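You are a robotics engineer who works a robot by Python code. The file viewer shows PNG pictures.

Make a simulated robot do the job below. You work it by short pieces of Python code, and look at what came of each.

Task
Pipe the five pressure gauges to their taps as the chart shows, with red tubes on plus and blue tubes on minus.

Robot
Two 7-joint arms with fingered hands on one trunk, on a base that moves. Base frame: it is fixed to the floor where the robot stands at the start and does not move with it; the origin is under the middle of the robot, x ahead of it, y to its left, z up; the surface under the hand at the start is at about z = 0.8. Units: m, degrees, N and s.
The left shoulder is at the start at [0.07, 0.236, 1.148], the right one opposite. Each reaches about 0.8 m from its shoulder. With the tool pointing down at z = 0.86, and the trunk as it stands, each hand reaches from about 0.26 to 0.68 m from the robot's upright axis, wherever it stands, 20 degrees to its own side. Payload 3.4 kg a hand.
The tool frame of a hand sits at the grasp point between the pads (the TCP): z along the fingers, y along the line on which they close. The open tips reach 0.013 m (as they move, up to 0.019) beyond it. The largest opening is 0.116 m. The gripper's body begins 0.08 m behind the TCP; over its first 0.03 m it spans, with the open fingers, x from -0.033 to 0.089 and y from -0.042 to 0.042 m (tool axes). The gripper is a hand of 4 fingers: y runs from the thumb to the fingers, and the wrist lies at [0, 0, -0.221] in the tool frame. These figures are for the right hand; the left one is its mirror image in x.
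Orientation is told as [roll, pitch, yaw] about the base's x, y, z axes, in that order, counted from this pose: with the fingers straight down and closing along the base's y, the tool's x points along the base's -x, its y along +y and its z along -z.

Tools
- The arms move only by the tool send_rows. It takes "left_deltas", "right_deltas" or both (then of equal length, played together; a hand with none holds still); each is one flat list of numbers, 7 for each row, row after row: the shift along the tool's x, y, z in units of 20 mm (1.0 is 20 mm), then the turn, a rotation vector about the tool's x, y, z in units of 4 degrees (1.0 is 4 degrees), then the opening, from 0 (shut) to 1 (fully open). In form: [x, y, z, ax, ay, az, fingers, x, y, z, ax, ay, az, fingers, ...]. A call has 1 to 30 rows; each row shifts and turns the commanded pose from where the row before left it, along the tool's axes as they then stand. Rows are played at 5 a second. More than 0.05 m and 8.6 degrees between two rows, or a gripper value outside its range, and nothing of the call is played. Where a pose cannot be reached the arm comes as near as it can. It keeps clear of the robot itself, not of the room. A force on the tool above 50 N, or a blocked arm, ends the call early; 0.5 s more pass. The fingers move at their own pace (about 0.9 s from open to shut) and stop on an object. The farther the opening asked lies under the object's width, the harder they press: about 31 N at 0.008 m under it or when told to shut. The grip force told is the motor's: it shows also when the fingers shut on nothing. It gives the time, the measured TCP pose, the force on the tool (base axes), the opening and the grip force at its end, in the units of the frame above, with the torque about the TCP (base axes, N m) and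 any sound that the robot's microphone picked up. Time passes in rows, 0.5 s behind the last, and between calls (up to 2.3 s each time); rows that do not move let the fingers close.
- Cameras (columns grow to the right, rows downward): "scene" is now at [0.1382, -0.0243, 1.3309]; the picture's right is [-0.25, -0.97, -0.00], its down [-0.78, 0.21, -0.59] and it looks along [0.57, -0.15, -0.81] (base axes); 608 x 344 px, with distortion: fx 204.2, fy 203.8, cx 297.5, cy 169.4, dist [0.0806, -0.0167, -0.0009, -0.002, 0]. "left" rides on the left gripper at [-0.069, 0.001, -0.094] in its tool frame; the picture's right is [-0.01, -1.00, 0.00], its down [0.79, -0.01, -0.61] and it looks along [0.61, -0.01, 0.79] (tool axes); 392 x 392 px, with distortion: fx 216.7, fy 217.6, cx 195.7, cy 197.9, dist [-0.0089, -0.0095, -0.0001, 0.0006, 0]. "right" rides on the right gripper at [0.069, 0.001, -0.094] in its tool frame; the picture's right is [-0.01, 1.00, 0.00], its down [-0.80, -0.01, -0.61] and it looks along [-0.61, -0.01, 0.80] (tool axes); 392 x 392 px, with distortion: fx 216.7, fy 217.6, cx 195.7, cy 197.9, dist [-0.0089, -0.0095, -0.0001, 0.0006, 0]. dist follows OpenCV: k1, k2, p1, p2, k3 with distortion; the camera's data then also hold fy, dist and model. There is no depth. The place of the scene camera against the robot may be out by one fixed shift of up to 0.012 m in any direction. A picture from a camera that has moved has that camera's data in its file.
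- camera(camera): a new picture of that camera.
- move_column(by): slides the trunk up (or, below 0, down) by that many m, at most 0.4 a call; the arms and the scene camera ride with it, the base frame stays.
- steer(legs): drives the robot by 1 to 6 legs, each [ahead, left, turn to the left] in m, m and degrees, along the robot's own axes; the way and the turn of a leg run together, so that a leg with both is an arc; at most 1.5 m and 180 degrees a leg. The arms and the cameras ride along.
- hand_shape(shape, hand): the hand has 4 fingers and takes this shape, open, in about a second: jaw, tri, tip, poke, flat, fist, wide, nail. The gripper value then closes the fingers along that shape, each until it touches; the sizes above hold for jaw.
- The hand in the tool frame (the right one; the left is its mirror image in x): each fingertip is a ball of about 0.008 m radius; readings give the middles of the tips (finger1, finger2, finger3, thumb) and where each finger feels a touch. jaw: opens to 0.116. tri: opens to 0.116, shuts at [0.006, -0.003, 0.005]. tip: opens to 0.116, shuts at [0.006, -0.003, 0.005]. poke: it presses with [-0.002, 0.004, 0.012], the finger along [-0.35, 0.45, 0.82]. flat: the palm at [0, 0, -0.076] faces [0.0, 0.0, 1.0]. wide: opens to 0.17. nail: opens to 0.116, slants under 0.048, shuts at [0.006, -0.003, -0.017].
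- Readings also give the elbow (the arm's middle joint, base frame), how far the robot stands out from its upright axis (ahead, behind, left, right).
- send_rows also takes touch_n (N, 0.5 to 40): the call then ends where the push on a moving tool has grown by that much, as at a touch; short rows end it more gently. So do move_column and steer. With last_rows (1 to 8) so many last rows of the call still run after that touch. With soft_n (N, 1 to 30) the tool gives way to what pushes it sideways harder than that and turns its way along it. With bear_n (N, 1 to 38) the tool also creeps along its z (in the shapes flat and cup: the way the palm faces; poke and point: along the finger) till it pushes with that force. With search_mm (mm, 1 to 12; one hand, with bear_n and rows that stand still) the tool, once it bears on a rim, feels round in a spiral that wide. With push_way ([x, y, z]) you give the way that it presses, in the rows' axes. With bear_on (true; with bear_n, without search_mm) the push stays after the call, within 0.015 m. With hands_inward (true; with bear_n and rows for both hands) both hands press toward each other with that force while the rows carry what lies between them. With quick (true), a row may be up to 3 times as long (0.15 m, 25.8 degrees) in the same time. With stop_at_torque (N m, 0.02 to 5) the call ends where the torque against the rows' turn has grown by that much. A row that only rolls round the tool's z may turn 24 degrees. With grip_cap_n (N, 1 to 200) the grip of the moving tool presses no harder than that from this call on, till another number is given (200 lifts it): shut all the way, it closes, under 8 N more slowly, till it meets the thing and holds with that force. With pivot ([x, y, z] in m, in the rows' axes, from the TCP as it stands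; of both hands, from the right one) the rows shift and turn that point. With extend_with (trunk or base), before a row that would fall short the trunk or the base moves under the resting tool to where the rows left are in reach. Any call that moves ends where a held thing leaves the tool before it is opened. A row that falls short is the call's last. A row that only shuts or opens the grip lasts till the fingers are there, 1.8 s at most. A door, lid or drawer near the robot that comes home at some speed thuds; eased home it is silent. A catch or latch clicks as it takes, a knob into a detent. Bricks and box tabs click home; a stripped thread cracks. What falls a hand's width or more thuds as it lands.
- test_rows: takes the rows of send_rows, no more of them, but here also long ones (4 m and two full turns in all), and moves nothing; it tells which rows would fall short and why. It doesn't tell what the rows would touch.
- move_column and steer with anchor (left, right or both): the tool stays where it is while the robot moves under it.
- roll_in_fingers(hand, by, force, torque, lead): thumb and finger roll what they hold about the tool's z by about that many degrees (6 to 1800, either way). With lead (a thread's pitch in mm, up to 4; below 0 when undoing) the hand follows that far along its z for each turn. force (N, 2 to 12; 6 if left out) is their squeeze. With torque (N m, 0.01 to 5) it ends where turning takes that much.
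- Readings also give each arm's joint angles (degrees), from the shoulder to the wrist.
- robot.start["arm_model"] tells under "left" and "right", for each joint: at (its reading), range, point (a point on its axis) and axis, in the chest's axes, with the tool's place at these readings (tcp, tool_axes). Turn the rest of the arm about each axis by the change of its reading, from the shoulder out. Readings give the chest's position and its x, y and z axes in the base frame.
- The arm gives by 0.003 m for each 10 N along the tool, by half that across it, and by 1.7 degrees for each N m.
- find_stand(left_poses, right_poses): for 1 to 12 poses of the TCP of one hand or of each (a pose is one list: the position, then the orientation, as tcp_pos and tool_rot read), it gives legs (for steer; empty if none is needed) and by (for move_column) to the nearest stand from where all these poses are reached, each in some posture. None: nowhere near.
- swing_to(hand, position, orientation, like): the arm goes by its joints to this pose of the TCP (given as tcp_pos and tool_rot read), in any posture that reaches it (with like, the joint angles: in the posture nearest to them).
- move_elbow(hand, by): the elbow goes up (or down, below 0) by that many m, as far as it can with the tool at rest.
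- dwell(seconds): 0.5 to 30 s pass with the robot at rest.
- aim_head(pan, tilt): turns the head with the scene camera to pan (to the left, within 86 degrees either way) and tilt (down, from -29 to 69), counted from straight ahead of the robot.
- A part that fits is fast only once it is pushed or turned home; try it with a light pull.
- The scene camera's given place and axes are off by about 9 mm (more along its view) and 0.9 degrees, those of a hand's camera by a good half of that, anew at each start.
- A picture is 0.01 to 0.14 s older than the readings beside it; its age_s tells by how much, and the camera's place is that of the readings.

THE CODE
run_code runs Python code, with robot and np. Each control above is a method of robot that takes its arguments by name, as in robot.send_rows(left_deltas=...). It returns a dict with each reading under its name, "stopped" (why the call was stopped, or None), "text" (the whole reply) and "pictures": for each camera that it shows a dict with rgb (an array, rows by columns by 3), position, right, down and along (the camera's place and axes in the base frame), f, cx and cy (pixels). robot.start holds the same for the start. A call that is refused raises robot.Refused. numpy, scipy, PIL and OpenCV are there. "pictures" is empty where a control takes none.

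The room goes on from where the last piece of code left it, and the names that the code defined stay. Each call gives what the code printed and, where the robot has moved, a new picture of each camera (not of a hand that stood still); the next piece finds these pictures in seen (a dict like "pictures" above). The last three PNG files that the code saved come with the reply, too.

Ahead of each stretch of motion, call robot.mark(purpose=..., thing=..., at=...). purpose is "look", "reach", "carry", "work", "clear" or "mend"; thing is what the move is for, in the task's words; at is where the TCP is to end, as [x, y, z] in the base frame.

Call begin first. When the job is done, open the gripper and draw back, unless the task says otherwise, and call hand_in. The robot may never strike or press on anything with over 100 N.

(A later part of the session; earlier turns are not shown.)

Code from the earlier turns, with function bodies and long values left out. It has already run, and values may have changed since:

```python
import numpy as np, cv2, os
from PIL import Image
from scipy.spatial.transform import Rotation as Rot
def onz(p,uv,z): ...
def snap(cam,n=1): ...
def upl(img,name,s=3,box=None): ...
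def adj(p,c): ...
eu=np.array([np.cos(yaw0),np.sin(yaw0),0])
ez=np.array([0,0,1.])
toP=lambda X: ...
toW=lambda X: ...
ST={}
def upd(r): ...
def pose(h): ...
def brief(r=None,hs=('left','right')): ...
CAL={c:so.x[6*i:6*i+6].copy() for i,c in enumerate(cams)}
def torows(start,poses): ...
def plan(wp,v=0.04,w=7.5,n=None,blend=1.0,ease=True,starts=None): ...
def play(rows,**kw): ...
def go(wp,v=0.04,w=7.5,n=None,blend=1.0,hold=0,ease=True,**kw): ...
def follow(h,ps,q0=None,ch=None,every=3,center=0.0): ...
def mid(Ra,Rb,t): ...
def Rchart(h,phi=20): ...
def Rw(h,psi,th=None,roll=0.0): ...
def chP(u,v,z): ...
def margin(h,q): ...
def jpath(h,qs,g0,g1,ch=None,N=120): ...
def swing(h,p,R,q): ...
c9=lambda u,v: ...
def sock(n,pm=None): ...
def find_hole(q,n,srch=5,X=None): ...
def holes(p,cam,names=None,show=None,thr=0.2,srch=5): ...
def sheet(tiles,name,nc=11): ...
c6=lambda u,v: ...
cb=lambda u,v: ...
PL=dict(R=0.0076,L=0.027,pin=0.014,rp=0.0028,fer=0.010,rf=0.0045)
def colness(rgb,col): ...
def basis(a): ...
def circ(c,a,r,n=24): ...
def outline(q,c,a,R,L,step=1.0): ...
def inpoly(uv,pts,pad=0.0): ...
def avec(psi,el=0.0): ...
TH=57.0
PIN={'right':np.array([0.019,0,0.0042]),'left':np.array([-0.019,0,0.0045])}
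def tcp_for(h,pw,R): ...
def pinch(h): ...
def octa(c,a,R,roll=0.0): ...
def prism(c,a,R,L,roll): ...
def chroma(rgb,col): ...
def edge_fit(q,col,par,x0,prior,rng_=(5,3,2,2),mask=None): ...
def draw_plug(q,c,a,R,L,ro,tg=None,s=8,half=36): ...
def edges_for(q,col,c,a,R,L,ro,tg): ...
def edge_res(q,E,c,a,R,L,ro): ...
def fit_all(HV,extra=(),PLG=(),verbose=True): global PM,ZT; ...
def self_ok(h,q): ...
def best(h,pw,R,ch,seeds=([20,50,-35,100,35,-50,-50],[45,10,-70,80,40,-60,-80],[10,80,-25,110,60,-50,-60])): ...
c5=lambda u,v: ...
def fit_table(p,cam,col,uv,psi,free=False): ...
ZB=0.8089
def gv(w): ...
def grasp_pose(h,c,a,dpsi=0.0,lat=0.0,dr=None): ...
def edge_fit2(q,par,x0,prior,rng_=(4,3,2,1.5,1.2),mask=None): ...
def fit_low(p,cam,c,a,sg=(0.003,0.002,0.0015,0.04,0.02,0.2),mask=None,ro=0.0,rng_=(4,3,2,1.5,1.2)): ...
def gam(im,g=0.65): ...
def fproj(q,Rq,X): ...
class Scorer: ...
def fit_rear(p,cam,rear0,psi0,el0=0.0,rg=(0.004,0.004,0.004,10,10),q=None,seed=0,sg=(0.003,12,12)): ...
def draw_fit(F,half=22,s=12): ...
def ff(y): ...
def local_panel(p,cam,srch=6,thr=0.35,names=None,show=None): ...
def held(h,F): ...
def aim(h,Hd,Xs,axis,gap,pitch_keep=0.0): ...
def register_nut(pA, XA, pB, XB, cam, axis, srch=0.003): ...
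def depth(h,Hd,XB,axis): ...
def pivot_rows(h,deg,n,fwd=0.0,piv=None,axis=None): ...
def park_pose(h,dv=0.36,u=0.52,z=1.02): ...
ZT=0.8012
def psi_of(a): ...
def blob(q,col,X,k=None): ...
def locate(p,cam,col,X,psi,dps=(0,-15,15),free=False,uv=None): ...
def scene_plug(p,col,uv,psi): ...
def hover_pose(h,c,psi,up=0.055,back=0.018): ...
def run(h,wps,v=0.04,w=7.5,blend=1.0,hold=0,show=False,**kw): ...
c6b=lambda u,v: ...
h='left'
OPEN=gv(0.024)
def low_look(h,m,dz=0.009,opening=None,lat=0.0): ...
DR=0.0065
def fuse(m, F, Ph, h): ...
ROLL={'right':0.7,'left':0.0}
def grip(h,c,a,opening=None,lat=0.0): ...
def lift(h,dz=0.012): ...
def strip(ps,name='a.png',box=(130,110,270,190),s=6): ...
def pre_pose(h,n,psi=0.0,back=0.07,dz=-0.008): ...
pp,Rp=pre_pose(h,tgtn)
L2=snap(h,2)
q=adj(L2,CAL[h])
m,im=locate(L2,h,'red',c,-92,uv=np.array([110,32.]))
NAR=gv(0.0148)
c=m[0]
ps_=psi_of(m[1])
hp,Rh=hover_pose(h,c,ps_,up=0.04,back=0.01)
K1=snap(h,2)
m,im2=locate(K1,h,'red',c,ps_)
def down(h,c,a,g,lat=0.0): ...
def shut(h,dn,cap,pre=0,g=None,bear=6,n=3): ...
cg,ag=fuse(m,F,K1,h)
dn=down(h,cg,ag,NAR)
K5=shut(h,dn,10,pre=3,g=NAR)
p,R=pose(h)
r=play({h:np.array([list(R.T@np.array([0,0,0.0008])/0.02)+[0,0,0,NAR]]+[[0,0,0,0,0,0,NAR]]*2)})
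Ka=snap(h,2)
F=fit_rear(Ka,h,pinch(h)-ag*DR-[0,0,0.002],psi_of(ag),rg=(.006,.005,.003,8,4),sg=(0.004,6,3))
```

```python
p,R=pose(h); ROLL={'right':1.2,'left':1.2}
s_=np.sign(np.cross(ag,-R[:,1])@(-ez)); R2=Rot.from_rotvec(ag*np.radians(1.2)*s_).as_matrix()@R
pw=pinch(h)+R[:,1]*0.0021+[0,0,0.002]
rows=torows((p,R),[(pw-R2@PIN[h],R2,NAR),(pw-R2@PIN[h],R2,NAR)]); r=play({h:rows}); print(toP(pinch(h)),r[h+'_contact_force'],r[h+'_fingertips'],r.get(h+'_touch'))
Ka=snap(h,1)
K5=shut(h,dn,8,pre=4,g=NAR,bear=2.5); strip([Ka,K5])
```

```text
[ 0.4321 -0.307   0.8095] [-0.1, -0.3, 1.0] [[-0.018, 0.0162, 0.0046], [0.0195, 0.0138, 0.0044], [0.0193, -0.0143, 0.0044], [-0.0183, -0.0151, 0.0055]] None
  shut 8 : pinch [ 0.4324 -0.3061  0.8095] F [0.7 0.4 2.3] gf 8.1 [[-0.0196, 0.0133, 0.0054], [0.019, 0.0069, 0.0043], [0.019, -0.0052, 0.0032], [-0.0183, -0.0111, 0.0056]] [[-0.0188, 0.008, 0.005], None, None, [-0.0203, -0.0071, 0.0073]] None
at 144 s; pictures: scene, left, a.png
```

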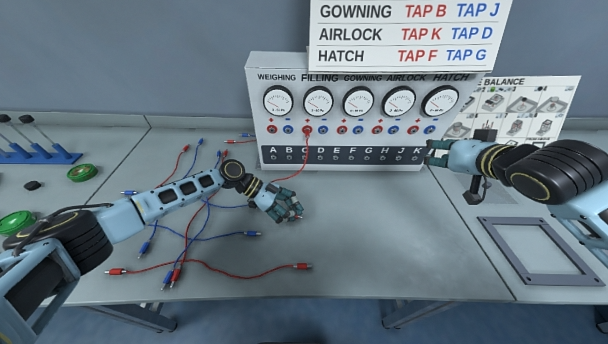

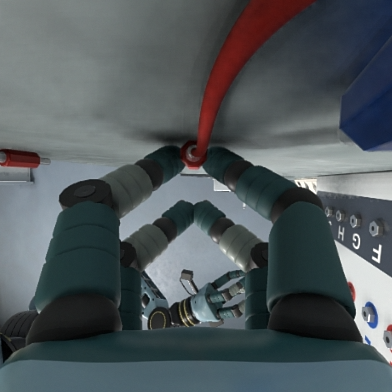

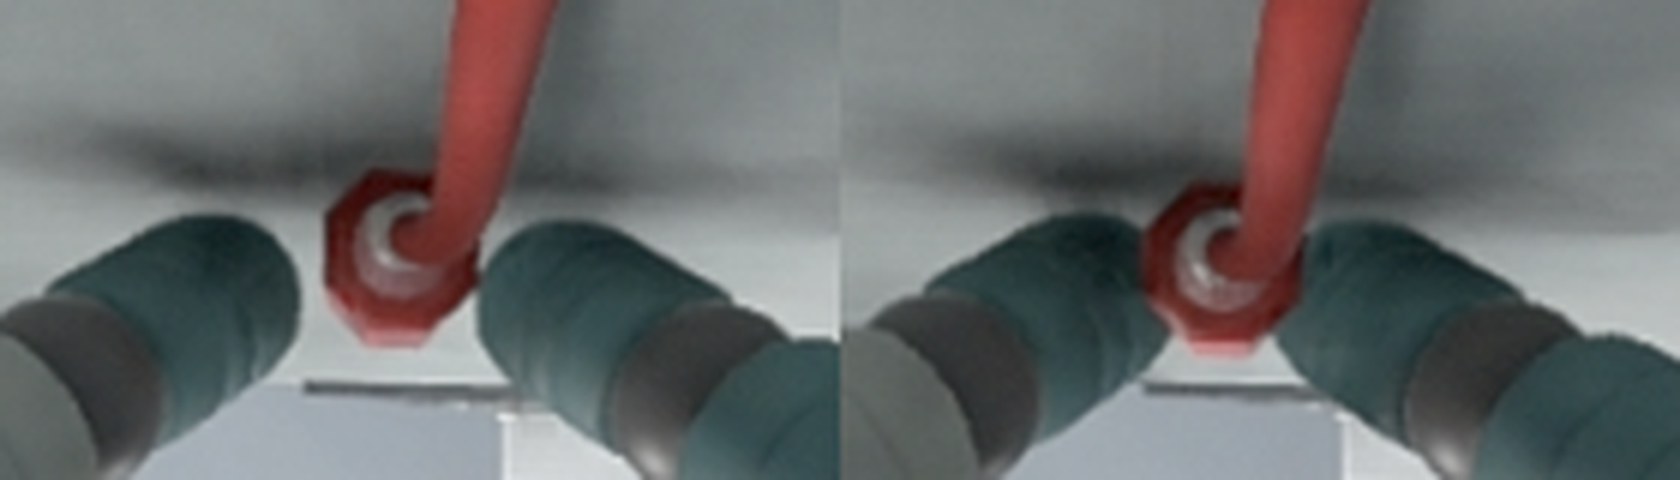

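```python
ROLL={'right':0.9,'left':0.8}
robot.mark(purpose='carry',thing='red tube, second plug to tap A',at=(pp+0.05*eu).tolist())
p,R=pose(h); r=go({h:[(p+[0,0,0.014],R,0.0)]},n=3,ease=False,hold=2,grip_cap_n=10)
print(r[h+'_finger_force'],r[h+'_fingertips'],r.get(h+'_touch'),r['stopped']); K6=snap(h,1); strip([K5,K6])
```

```text
4.6 [[-0.0196, 0.0133, 0.0054], [0.0185, 0.0066, 0.0045], [0.0195, -0.0064, 0.0037], [-0.0183, -0.0111, 0.0056]] [[-0.0184, 0.0067, 0.0056], None, None, [-0.0183, -0.0056, 0.0053]] None
at 145 s; pictures: scene, left, a.png
```

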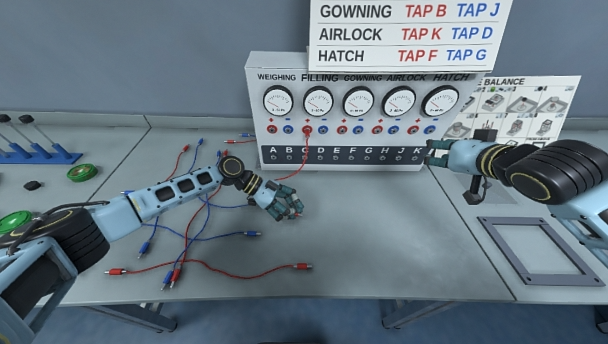

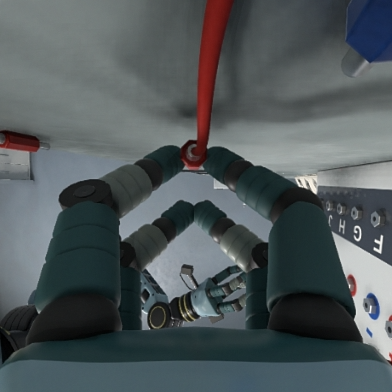

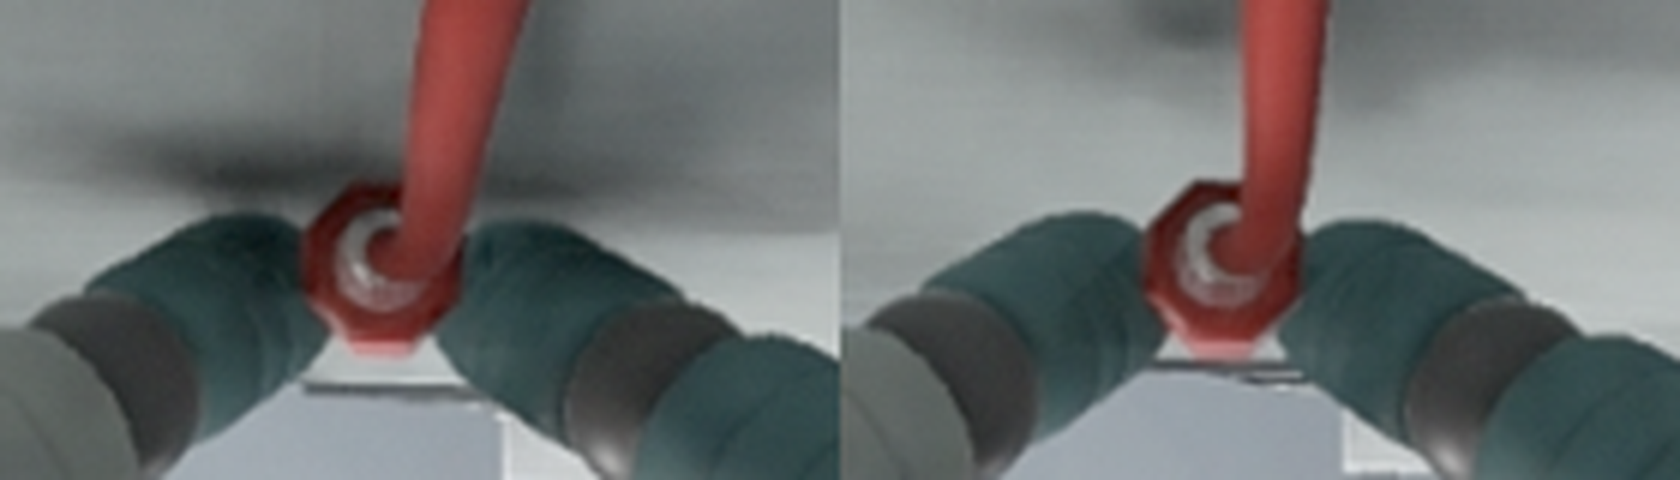

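```python
ps=[K6]
for i in range(3):
    r=upd(robot.dwell(seconds=1.0)); print(r[h+'_finger_force'],r[h+'_grip_width'],r[h+'_fingertips'],r.get(h+'_touch'),r['stopped']); ps.append(snap(h,1))
strip(ps,box=(165,130,225,180),s=8)
```

```text
4.5 0.0039 [[-0.0196, 0.0133, 0.0054], [0.0185, 0.0066, 0.0045], [0.0195, -0.0064, 0.0037], [-0.0183, -0.0111, 0.0056]] [[-0.018, 0.0069, 0.005], None, None, [-0.0182, -0.0069, 0.0053]] None
4.9 0.0039 [[-0.0196, 0.0133, 0.0054], [0.0185, 0.0066, 0.0045], [0.0195, -0.0064, 0.0037], [-0.0183, -0.0111, 0.0056]] [[-0.0183, 0.0068, 0.005], None, None, [-0.0183, -0.0066, 0.0052]] None
5.2 0.0039 [[-0.0196, 0.0133, 0.0054], [0.0185, 0.0066, 0.0045], [0.0195, -0.0064, 0.0037], [-0.0183, -0.0111, 0.0056]] [[-0.0173, 0.0068, 0.0052], None, None, [-0.0178, -0.0062, 0.0051]] None
at 148 s; pictures: scene, a.png
```

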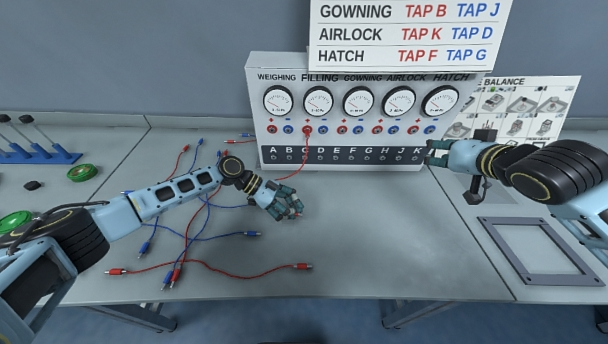

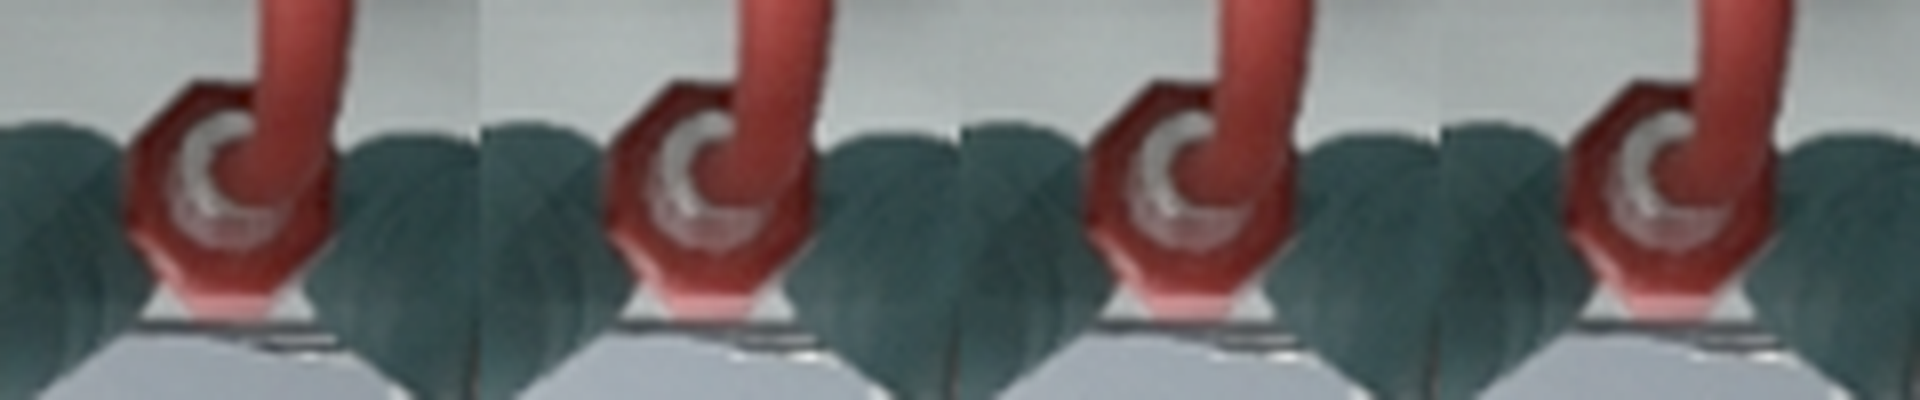

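```python
p,R=pose(h); Rm=Rw(h,-55)
r=run(h,[(p+[0,0,0.025],R,0.0),(tcp_for(h,toW([0.48,-0.275,0.865]),Rm),Rm,0.0)],v=0.025,w=6,grip_cap_n=16); print(r[h+'_finger_force'],r[h+'_fingertips'],r.get(h+'_touch')); La=snap(h,1)
pp,Rp=pre_pose(h,'A')
r=run(h,[(pp,Rp,0.0)],v=0.025,w=6); brief(r,[h]); print(r[h+'_fingertips'])
L1=snap(h,3); strip([ps[-1],La,L1],box=(155,125,235,195),s=8)
```

```text
6.8 [[-0.0196, 0.0133, 0.0054], [0.0189, 0.0062, 0.0038], [0.0187, -0.0049, 0.0032], [-0.0183, -0.0111, 0.0056]] [[-0.019, 0.0066, 0.0047], None, None, [-0.0183, -0.0062, 0.0046]]
t 154.3 stopped: stopped in row 11 (left hand): the held thing left the tool; the commanded pose is now the measured one {"left joints allow a turn about the tool's z of": [220.0, -150.0], 'stopped in row 11 (left hand)': 'the held thing left the tool; the commanded pose is now the measured one'}
  left P [ 0.5596 -0.2328  0.8876] rotP [ -0.2  57.3 179.6] F [ 0.2  0.9 -0.2] w 0.0003 gf 10.6 q [ 44.  26. -65. 105.  -2. -75. -22.]
  chest [-0.0298 -0.2978  1.1529] hdg -0.37
Traceback (most recent call last):
  File "code81", line 5, in <module>
    r=run(h,[(pp,Rp,0.0)],v=0.025,w=6); brief(r,[h]); print(r[h+'_fingertips'])
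  File "code67", line 29, in run
    if r['stopped']: brief(r,[h]); raise RuntimeError(r['stopped'])
                                   ^^^^^^^^^^^^^^^^^^^^^^^^^^^^^^^^
RuntimeError: stopped in row 11 (left hand): the held thing left the tool; the commanded pose is now the measured one
at 154 s; pictures: scene, left
```

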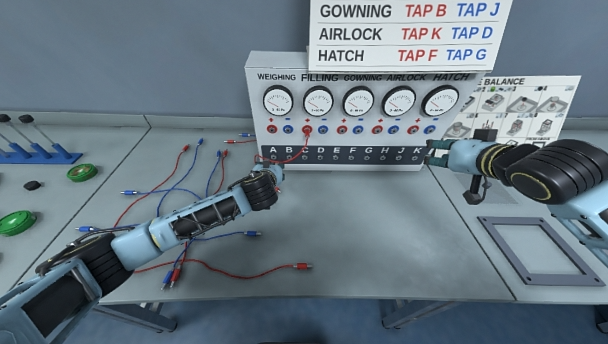

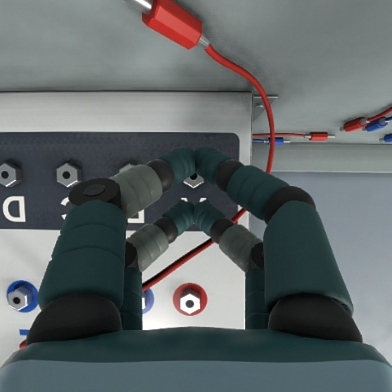

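```python
L3=snap(h,2); Sx_=snap('scene',3)
upl(gam(np.hstack([La['rgb'],L3['rgb']]),0.8),'a.png',2); strip([ps[-1],La],'b.png',box=(155,125,235,195),s=10); upl(Sx_['rgb'],'c.png',9,(215,110,345,215))
```

```text
at 154 s; pictures: a.png, b.png, c.png
```

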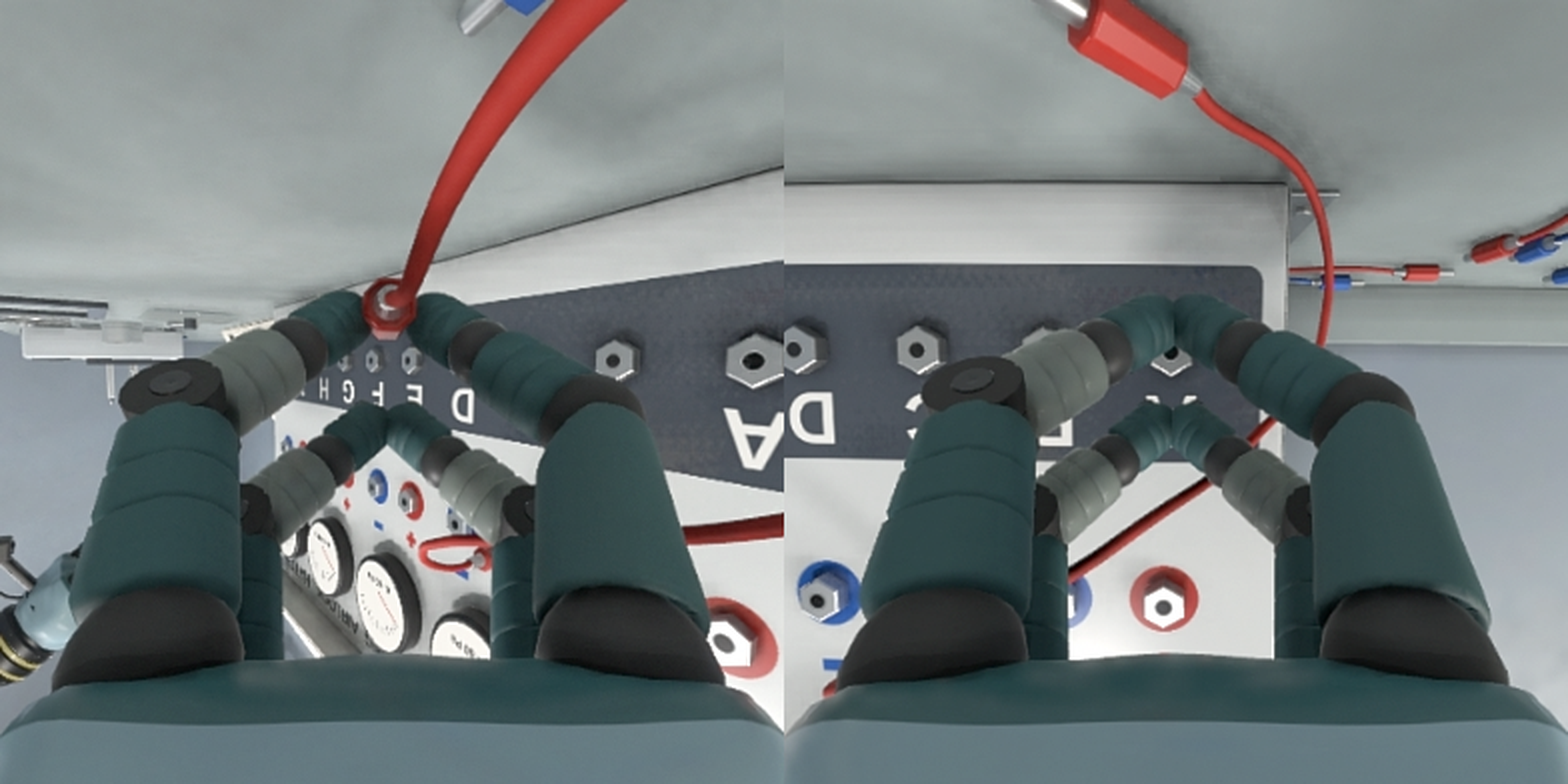

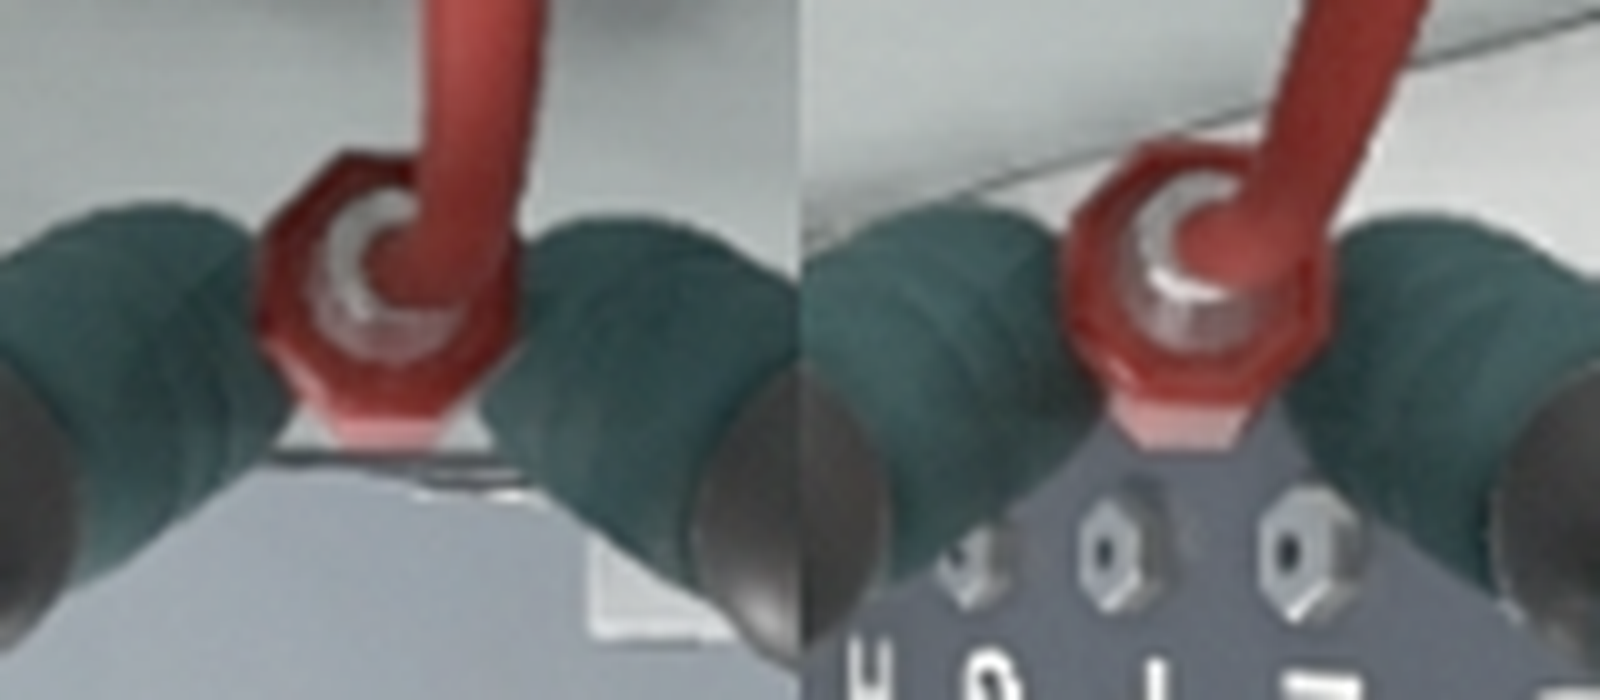

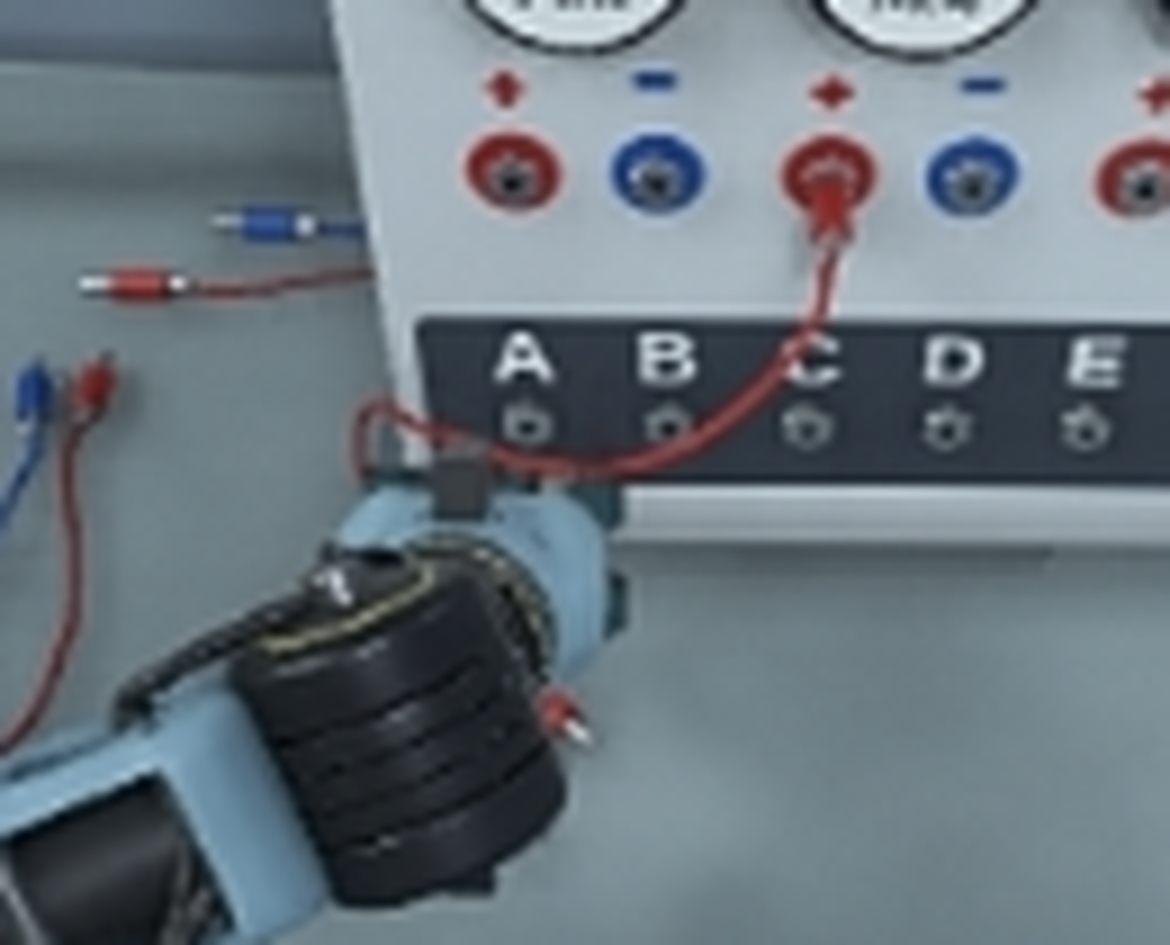

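```python
print(ST['left_shape'],ST['right_shape'])
p,R=pose(h); R2=Rw(h,-10,35); tgt=toW([0.44,-0.24,0.90])
robot.mark(purpose='mend',thing='the red tube lying over the fingers',at=tgt.tolist())
r=run(h,[(p+toW([-0.06,0,-0.005]),Rw(h,-3,48),0.0),(tgt,R2,NAR)],v=0.02,w=5,hold=1); brief(r,[h])
L3=snap(h,2); upl(gam(L3['rgb'],0.8),'a.png',3)
```

```text
tip tip
t 156.4 stopped: None {"left joints allow a turn about the tool's z of": [200.0, -170.0]}
  left P [ 0.4386 -0.2383  0.8983] rotP [ -0.1  35.3 170. ] F [-0.8  0.5  0. ] w 0.0156 gf 0.1 q [ 43.  31. -59. 124.  25. -95. -32.]
  chest [-0.03   -0.2978  1.1529] hdg -0.37
at 156 s; pictures: scene, left, a.png
```

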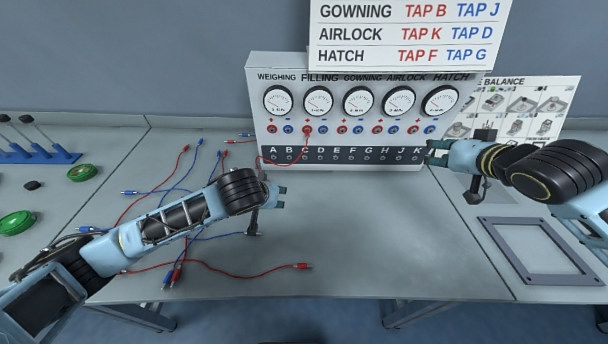

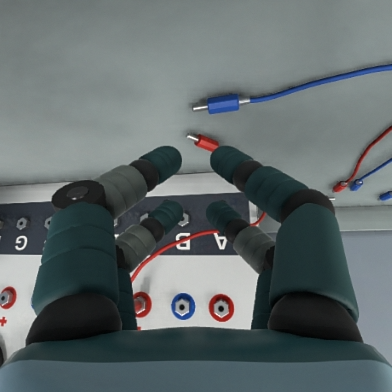

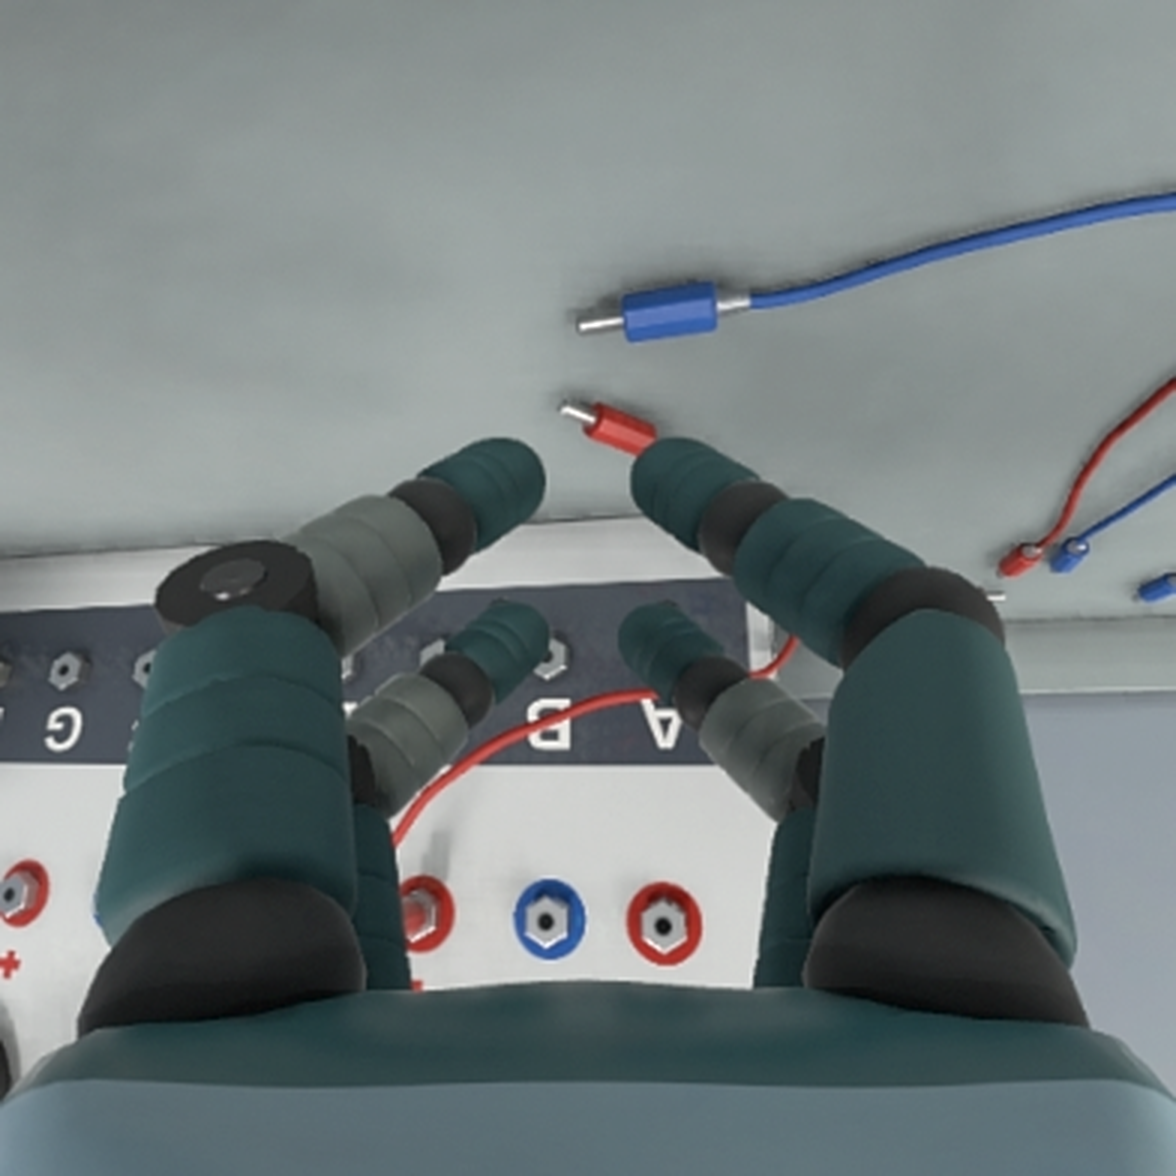

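```python
import inspect
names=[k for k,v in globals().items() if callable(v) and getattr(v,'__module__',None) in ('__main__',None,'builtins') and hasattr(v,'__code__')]
print(names)
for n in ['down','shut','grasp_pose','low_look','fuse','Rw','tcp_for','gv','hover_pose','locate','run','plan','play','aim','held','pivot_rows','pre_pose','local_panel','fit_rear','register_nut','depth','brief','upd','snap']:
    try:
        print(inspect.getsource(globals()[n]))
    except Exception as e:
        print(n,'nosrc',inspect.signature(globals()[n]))
```

```text
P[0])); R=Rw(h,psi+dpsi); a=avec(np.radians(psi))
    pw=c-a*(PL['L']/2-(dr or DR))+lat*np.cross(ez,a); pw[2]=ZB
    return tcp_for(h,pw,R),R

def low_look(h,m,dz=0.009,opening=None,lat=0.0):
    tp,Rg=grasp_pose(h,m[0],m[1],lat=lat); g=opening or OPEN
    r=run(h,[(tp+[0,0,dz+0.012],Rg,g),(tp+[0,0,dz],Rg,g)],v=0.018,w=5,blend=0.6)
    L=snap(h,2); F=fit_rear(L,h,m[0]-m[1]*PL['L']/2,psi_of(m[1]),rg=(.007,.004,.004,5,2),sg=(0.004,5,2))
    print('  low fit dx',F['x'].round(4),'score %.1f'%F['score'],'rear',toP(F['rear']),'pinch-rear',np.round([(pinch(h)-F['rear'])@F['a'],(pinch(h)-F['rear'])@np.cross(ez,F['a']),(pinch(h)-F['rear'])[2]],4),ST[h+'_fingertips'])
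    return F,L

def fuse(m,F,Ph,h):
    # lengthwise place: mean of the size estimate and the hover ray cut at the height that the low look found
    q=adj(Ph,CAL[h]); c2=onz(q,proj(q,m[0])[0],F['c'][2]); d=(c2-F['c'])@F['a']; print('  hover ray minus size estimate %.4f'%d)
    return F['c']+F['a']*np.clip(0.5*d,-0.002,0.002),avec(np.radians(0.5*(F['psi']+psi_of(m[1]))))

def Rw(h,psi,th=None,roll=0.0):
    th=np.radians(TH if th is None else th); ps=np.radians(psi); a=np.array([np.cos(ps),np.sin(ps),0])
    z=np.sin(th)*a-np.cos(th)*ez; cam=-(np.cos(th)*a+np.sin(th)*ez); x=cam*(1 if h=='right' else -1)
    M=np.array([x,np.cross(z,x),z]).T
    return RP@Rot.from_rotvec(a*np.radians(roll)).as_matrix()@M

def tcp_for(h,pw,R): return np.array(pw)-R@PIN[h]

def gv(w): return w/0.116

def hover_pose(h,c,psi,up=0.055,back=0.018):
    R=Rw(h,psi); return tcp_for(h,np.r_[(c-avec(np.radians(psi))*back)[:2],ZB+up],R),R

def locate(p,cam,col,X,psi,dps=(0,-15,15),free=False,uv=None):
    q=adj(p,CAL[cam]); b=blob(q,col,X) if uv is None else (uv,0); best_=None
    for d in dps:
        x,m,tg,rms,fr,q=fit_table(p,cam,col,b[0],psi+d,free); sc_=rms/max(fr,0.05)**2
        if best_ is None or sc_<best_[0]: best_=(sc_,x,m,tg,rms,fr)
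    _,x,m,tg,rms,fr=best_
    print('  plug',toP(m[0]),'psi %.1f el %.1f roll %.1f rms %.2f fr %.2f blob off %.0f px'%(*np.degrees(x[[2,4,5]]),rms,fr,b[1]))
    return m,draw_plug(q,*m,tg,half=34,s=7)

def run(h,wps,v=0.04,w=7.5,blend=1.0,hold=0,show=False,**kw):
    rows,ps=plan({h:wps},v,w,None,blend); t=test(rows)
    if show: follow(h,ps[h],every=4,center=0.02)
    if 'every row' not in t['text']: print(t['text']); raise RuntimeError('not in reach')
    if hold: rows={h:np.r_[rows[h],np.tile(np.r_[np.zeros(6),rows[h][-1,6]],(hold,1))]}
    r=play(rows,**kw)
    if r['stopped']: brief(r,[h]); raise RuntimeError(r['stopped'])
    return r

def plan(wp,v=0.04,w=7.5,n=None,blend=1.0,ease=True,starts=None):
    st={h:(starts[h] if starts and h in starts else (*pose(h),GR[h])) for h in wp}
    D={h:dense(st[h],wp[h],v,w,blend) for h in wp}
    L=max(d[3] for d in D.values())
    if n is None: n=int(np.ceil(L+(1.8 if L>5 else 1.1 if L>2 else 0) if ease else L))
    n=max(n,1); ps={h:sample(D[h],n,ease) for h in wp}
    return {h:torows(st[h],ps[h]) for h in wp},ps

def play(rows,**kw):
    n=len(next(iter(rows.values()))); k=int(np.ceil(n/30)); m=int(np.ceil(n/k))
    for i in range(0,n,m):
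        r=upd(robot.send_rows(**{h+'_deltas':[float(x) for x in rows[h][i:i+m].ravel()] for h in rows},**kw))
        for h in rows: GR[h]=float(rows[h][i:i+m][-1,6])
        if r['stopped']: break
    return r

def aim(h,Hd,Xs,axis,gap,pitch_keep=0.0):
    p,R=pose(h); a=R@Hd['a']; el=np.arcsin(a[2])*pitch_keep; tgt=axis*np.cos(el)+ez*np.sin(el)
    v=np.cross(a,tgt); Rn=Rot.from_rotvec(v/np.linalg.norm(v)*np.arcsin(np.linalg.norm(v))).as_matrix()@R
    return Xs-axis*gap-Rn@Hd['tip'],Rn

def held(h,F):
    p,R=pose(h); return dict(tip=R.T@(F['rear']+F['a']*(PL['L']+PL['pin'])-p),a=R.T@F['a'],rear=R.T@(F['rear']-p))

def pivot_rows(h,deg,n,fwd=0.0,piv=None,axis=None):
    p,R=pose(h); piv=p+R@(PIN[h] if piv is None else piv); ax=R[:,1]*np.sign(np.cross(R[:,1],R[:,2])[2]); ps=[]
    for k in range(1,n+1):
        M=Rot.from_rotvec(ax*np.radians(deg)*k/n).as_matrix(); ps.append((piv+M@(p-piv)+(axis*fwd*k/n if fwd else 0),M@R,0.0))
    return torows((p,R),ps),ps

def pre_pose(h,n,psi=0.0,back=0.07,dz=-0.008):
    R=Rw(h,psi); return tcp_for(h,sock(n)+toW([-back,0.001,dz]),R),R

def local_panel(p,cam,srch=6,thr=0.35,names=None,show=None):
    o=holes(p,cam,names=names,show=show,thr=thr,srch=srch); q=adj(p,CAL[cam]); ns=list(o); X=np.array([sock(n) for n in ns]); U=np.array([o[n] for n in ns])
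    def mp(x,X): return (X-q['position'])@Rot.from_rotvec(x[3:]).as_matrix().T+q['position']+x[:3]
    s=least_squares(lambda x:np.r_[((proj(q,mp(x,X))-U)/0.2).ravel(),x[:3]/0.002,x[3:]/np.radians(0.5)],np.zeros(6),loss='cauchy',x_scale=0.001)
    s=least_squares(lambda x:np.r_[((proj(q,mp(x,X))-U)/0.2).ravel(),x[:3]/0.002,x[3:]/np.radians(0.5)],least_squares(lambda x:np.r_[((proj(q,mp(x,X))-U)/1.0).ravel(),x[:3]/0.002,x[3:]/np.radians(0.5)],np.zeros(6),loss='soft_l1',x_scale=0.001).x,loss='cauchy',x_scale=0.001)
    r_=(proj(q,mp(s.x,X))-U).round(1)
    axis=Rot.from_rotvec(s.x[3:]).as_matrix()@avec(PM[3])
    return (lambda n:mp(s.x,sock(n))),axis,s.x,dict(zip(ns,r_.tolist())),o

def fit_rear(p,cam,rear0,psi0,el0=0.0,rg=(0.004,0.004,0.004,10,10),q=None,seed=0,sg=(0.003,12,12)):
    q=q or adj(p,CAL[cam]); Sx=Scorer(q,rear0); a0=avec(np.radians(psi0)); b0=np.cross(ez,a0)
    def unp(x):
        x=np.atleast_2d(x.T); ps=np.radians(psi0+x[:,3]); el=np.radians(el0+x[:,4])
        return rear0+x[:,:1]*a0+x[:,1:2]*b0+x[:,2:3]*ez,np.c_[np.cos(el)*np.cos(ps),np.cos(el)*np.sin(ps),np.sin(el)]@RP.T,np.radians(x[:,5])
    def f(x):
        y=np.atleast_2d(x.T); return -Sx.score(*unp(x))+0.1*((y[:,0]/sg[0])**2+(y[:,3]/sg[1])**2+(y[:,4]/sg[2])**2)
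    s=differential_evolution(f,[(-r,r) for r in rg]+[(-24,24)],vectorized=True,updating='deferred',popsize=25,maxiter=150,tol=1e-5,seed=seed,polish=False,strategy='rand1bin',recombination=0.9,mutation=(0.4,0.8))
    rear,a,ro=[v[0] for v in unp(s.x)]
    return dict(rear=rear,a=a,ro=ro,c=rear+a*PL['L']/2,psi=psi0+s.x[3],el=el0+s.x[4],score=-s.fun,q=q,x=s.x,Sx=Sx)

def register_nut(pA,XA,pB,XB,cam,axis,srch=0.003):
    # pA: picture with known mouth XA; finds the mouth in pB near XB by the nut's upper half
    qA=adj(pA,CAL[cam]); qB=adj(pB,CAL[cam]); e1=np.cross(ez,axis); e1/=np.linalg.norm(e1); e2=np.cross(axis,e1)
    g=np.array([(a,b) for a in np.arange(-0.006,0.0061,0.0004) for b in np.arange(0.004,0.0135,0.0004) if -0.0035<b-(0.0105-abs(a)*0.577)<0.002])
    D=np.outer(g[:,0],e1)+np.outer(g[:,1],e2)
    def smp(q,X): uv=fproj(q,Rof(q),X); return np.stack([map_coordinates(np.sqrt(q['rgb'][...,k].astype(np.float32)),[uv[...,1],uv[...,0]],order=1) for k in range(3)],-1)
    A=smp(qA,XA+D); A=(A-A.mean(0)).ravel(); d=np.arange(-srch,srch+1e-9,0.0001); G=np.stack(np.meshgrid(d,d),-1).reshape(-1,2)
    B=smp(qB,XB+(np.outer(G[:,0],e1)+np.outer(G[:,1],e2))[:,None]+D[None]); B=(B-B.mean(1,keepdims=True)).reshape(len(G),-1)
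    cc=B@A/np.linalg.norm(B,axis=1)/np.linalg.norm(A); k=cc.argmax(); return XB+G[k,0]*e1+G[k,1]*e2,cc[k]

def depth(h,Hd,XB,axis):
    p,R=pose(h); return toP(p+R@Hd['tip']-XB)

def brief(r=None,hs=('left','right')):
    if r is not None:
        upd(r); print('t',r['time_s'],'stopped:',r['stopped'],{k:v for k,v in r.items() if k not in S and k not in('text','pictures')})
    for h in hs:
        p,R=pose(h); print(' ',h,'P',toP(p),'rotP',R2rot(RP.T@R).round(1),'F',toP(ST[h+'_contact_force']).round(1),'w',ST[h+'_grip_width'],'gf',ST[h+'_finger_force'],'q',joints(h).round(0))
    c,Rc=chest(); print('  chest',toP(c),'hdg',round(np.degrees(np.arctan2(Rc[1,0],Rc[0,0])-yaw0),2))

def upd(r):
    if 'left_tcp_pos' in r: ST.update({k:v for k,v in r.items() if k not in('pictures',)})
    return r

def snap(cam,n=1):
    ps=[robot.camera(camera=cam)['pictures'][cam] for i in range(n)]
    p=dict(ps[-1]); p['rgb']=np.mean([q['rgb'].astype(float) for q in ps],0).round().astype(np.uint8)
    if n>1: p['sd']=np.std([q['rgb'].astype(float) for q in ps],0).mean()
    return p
at 156 s; pictures: none, as the robot has not moved
```

```python
brief()
s=snap('scene',4); upl(s['rgb'],'s.png',2.5)
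l=snap('left',2); upl(l['rgb'],'l.png',2)
r_=snap('right',2); upl(r_['rgb'],'r.png',2)
print(PIN,ZB,ZT,DR,ROLL,OPEN,NAR,TH,PL)
print({k:v for k,v in ST.items() if 'left' in k})
```

```text
left P [ 0.4386 -0.2383  0.8983] rotP [ -0.1  35.3 170. ] F [-0.8  0.5  0. ] w 0.0156 gf 0.1 q [ 43.  31. -59. 124.  25. -95. -32.]
  right P [ 0.4777 -0.6572  1.0387] rotP [ -0.4 -57.1   0.3] F [ 0.4 -0.9 -0.1] w 0.0252 gf 0.0 q [-15.  69.  25. 134.  48. -62. -54.]
  chest [-0.03   -0.2978  1.1529] hdg -0.37
Traceback (most recent call last):
  File "code86", line 3, in <module>
    s=snap('scene',4); upl(s['rgb'],'s.png',2.5)
                       ~~~^^^^^^^^^^^^^^^^^^^^^^
  File "code3", line 13, in upl
    Image.fromarray(img).resize((img.shape[1]*s,img.shape[0]*s),Image.LANCZOS).save(name)
    ~~~~~~~~~~~~~~~~~~~~~~~~~~~^^^^^^^^^^^^^^^^^^^^^^^^^^^^^^^^^^^^^^^^^^^^^^^
TypeError: 'float' object cannot be interpreted as an integer
at 156 s; pictures: none, as the robot has not moved
```

```python
s=snap('scene',4); upl(s['rgb'],'s.png',3)
l=snap('left',2); upl(l['rgb'],'l.png',2)
r_=snap('right',2); upl(r_['rgb'],'r.png',2)
print(PIN,ZB,ZT,DR,ROLL,OPEN,NAR,TH,PL)
print({k:v for k,v in ST.items() if 'left' in k})
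```

```text
{'right': array([0.019 , 0.    , 0.0042]), 'left': array([-0.019 ,  0.    ,  0.0045])} 0.8089 0.8012 0.0065 {'right': 0.9, 'left': 0.8} 0.20689655172413793 0.12758620689655173 57.0 {'R': np.float64(0.006474081101703478), 'L': np.float64(0.025218118075114124), 'pin': 0.014, 'rp': 0.0028, 'fer': 0.01, 'rf': 0.0045}
{'left_tcp_pos': [0.4155, -0.2766, 0.8983], 'left_tool_rot': [-0.1, 35.3, 164.9], 'left_contact_force': [-0.7, 0.6, 0.0], 'left_wrist_torque': [0.03, 0.0, 0.0], 'left_grip_width': 0.0156, 'left_finger_force': 0.1, 'left_shape': 'tip', 'left_fingertips': [[-0.0194, 0.0148, 0.0043], [0.0193, 0.0152, 0.0048], [0.0191, -0.015, 0.0042], [-0.0187, -0.0162, 0.0049]], 'left_joint angles': [42.8, 31.1, -59.3, 124.5, 24.8, -95.0, -31.6], 'left_elbow': [0.2246, 0.0378, 0.9839], 'trunk travel left (down, up)': [-0.659, 0.281], "left joints allow a turn about the tool's z of": [200.0, -170.0], 'left_mean force': [-0.1, -0.16, 0.06], 'left_touch': [[-0.019, 0.0066, 0.0047], None, None, [-0.0183, -0.0062, 0.0046]], 'stopped in row 8 (left hand)': "the force on the tool changed by as much as was asked; the commanded pose now lies on the row's line, as far along as the tool got", 'stopped in row 11 (left hand)': 'the held thing left the tool; the commanded pose is now the measured one'}
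at 156 s; pictures: s.png, l.png, r.png
```

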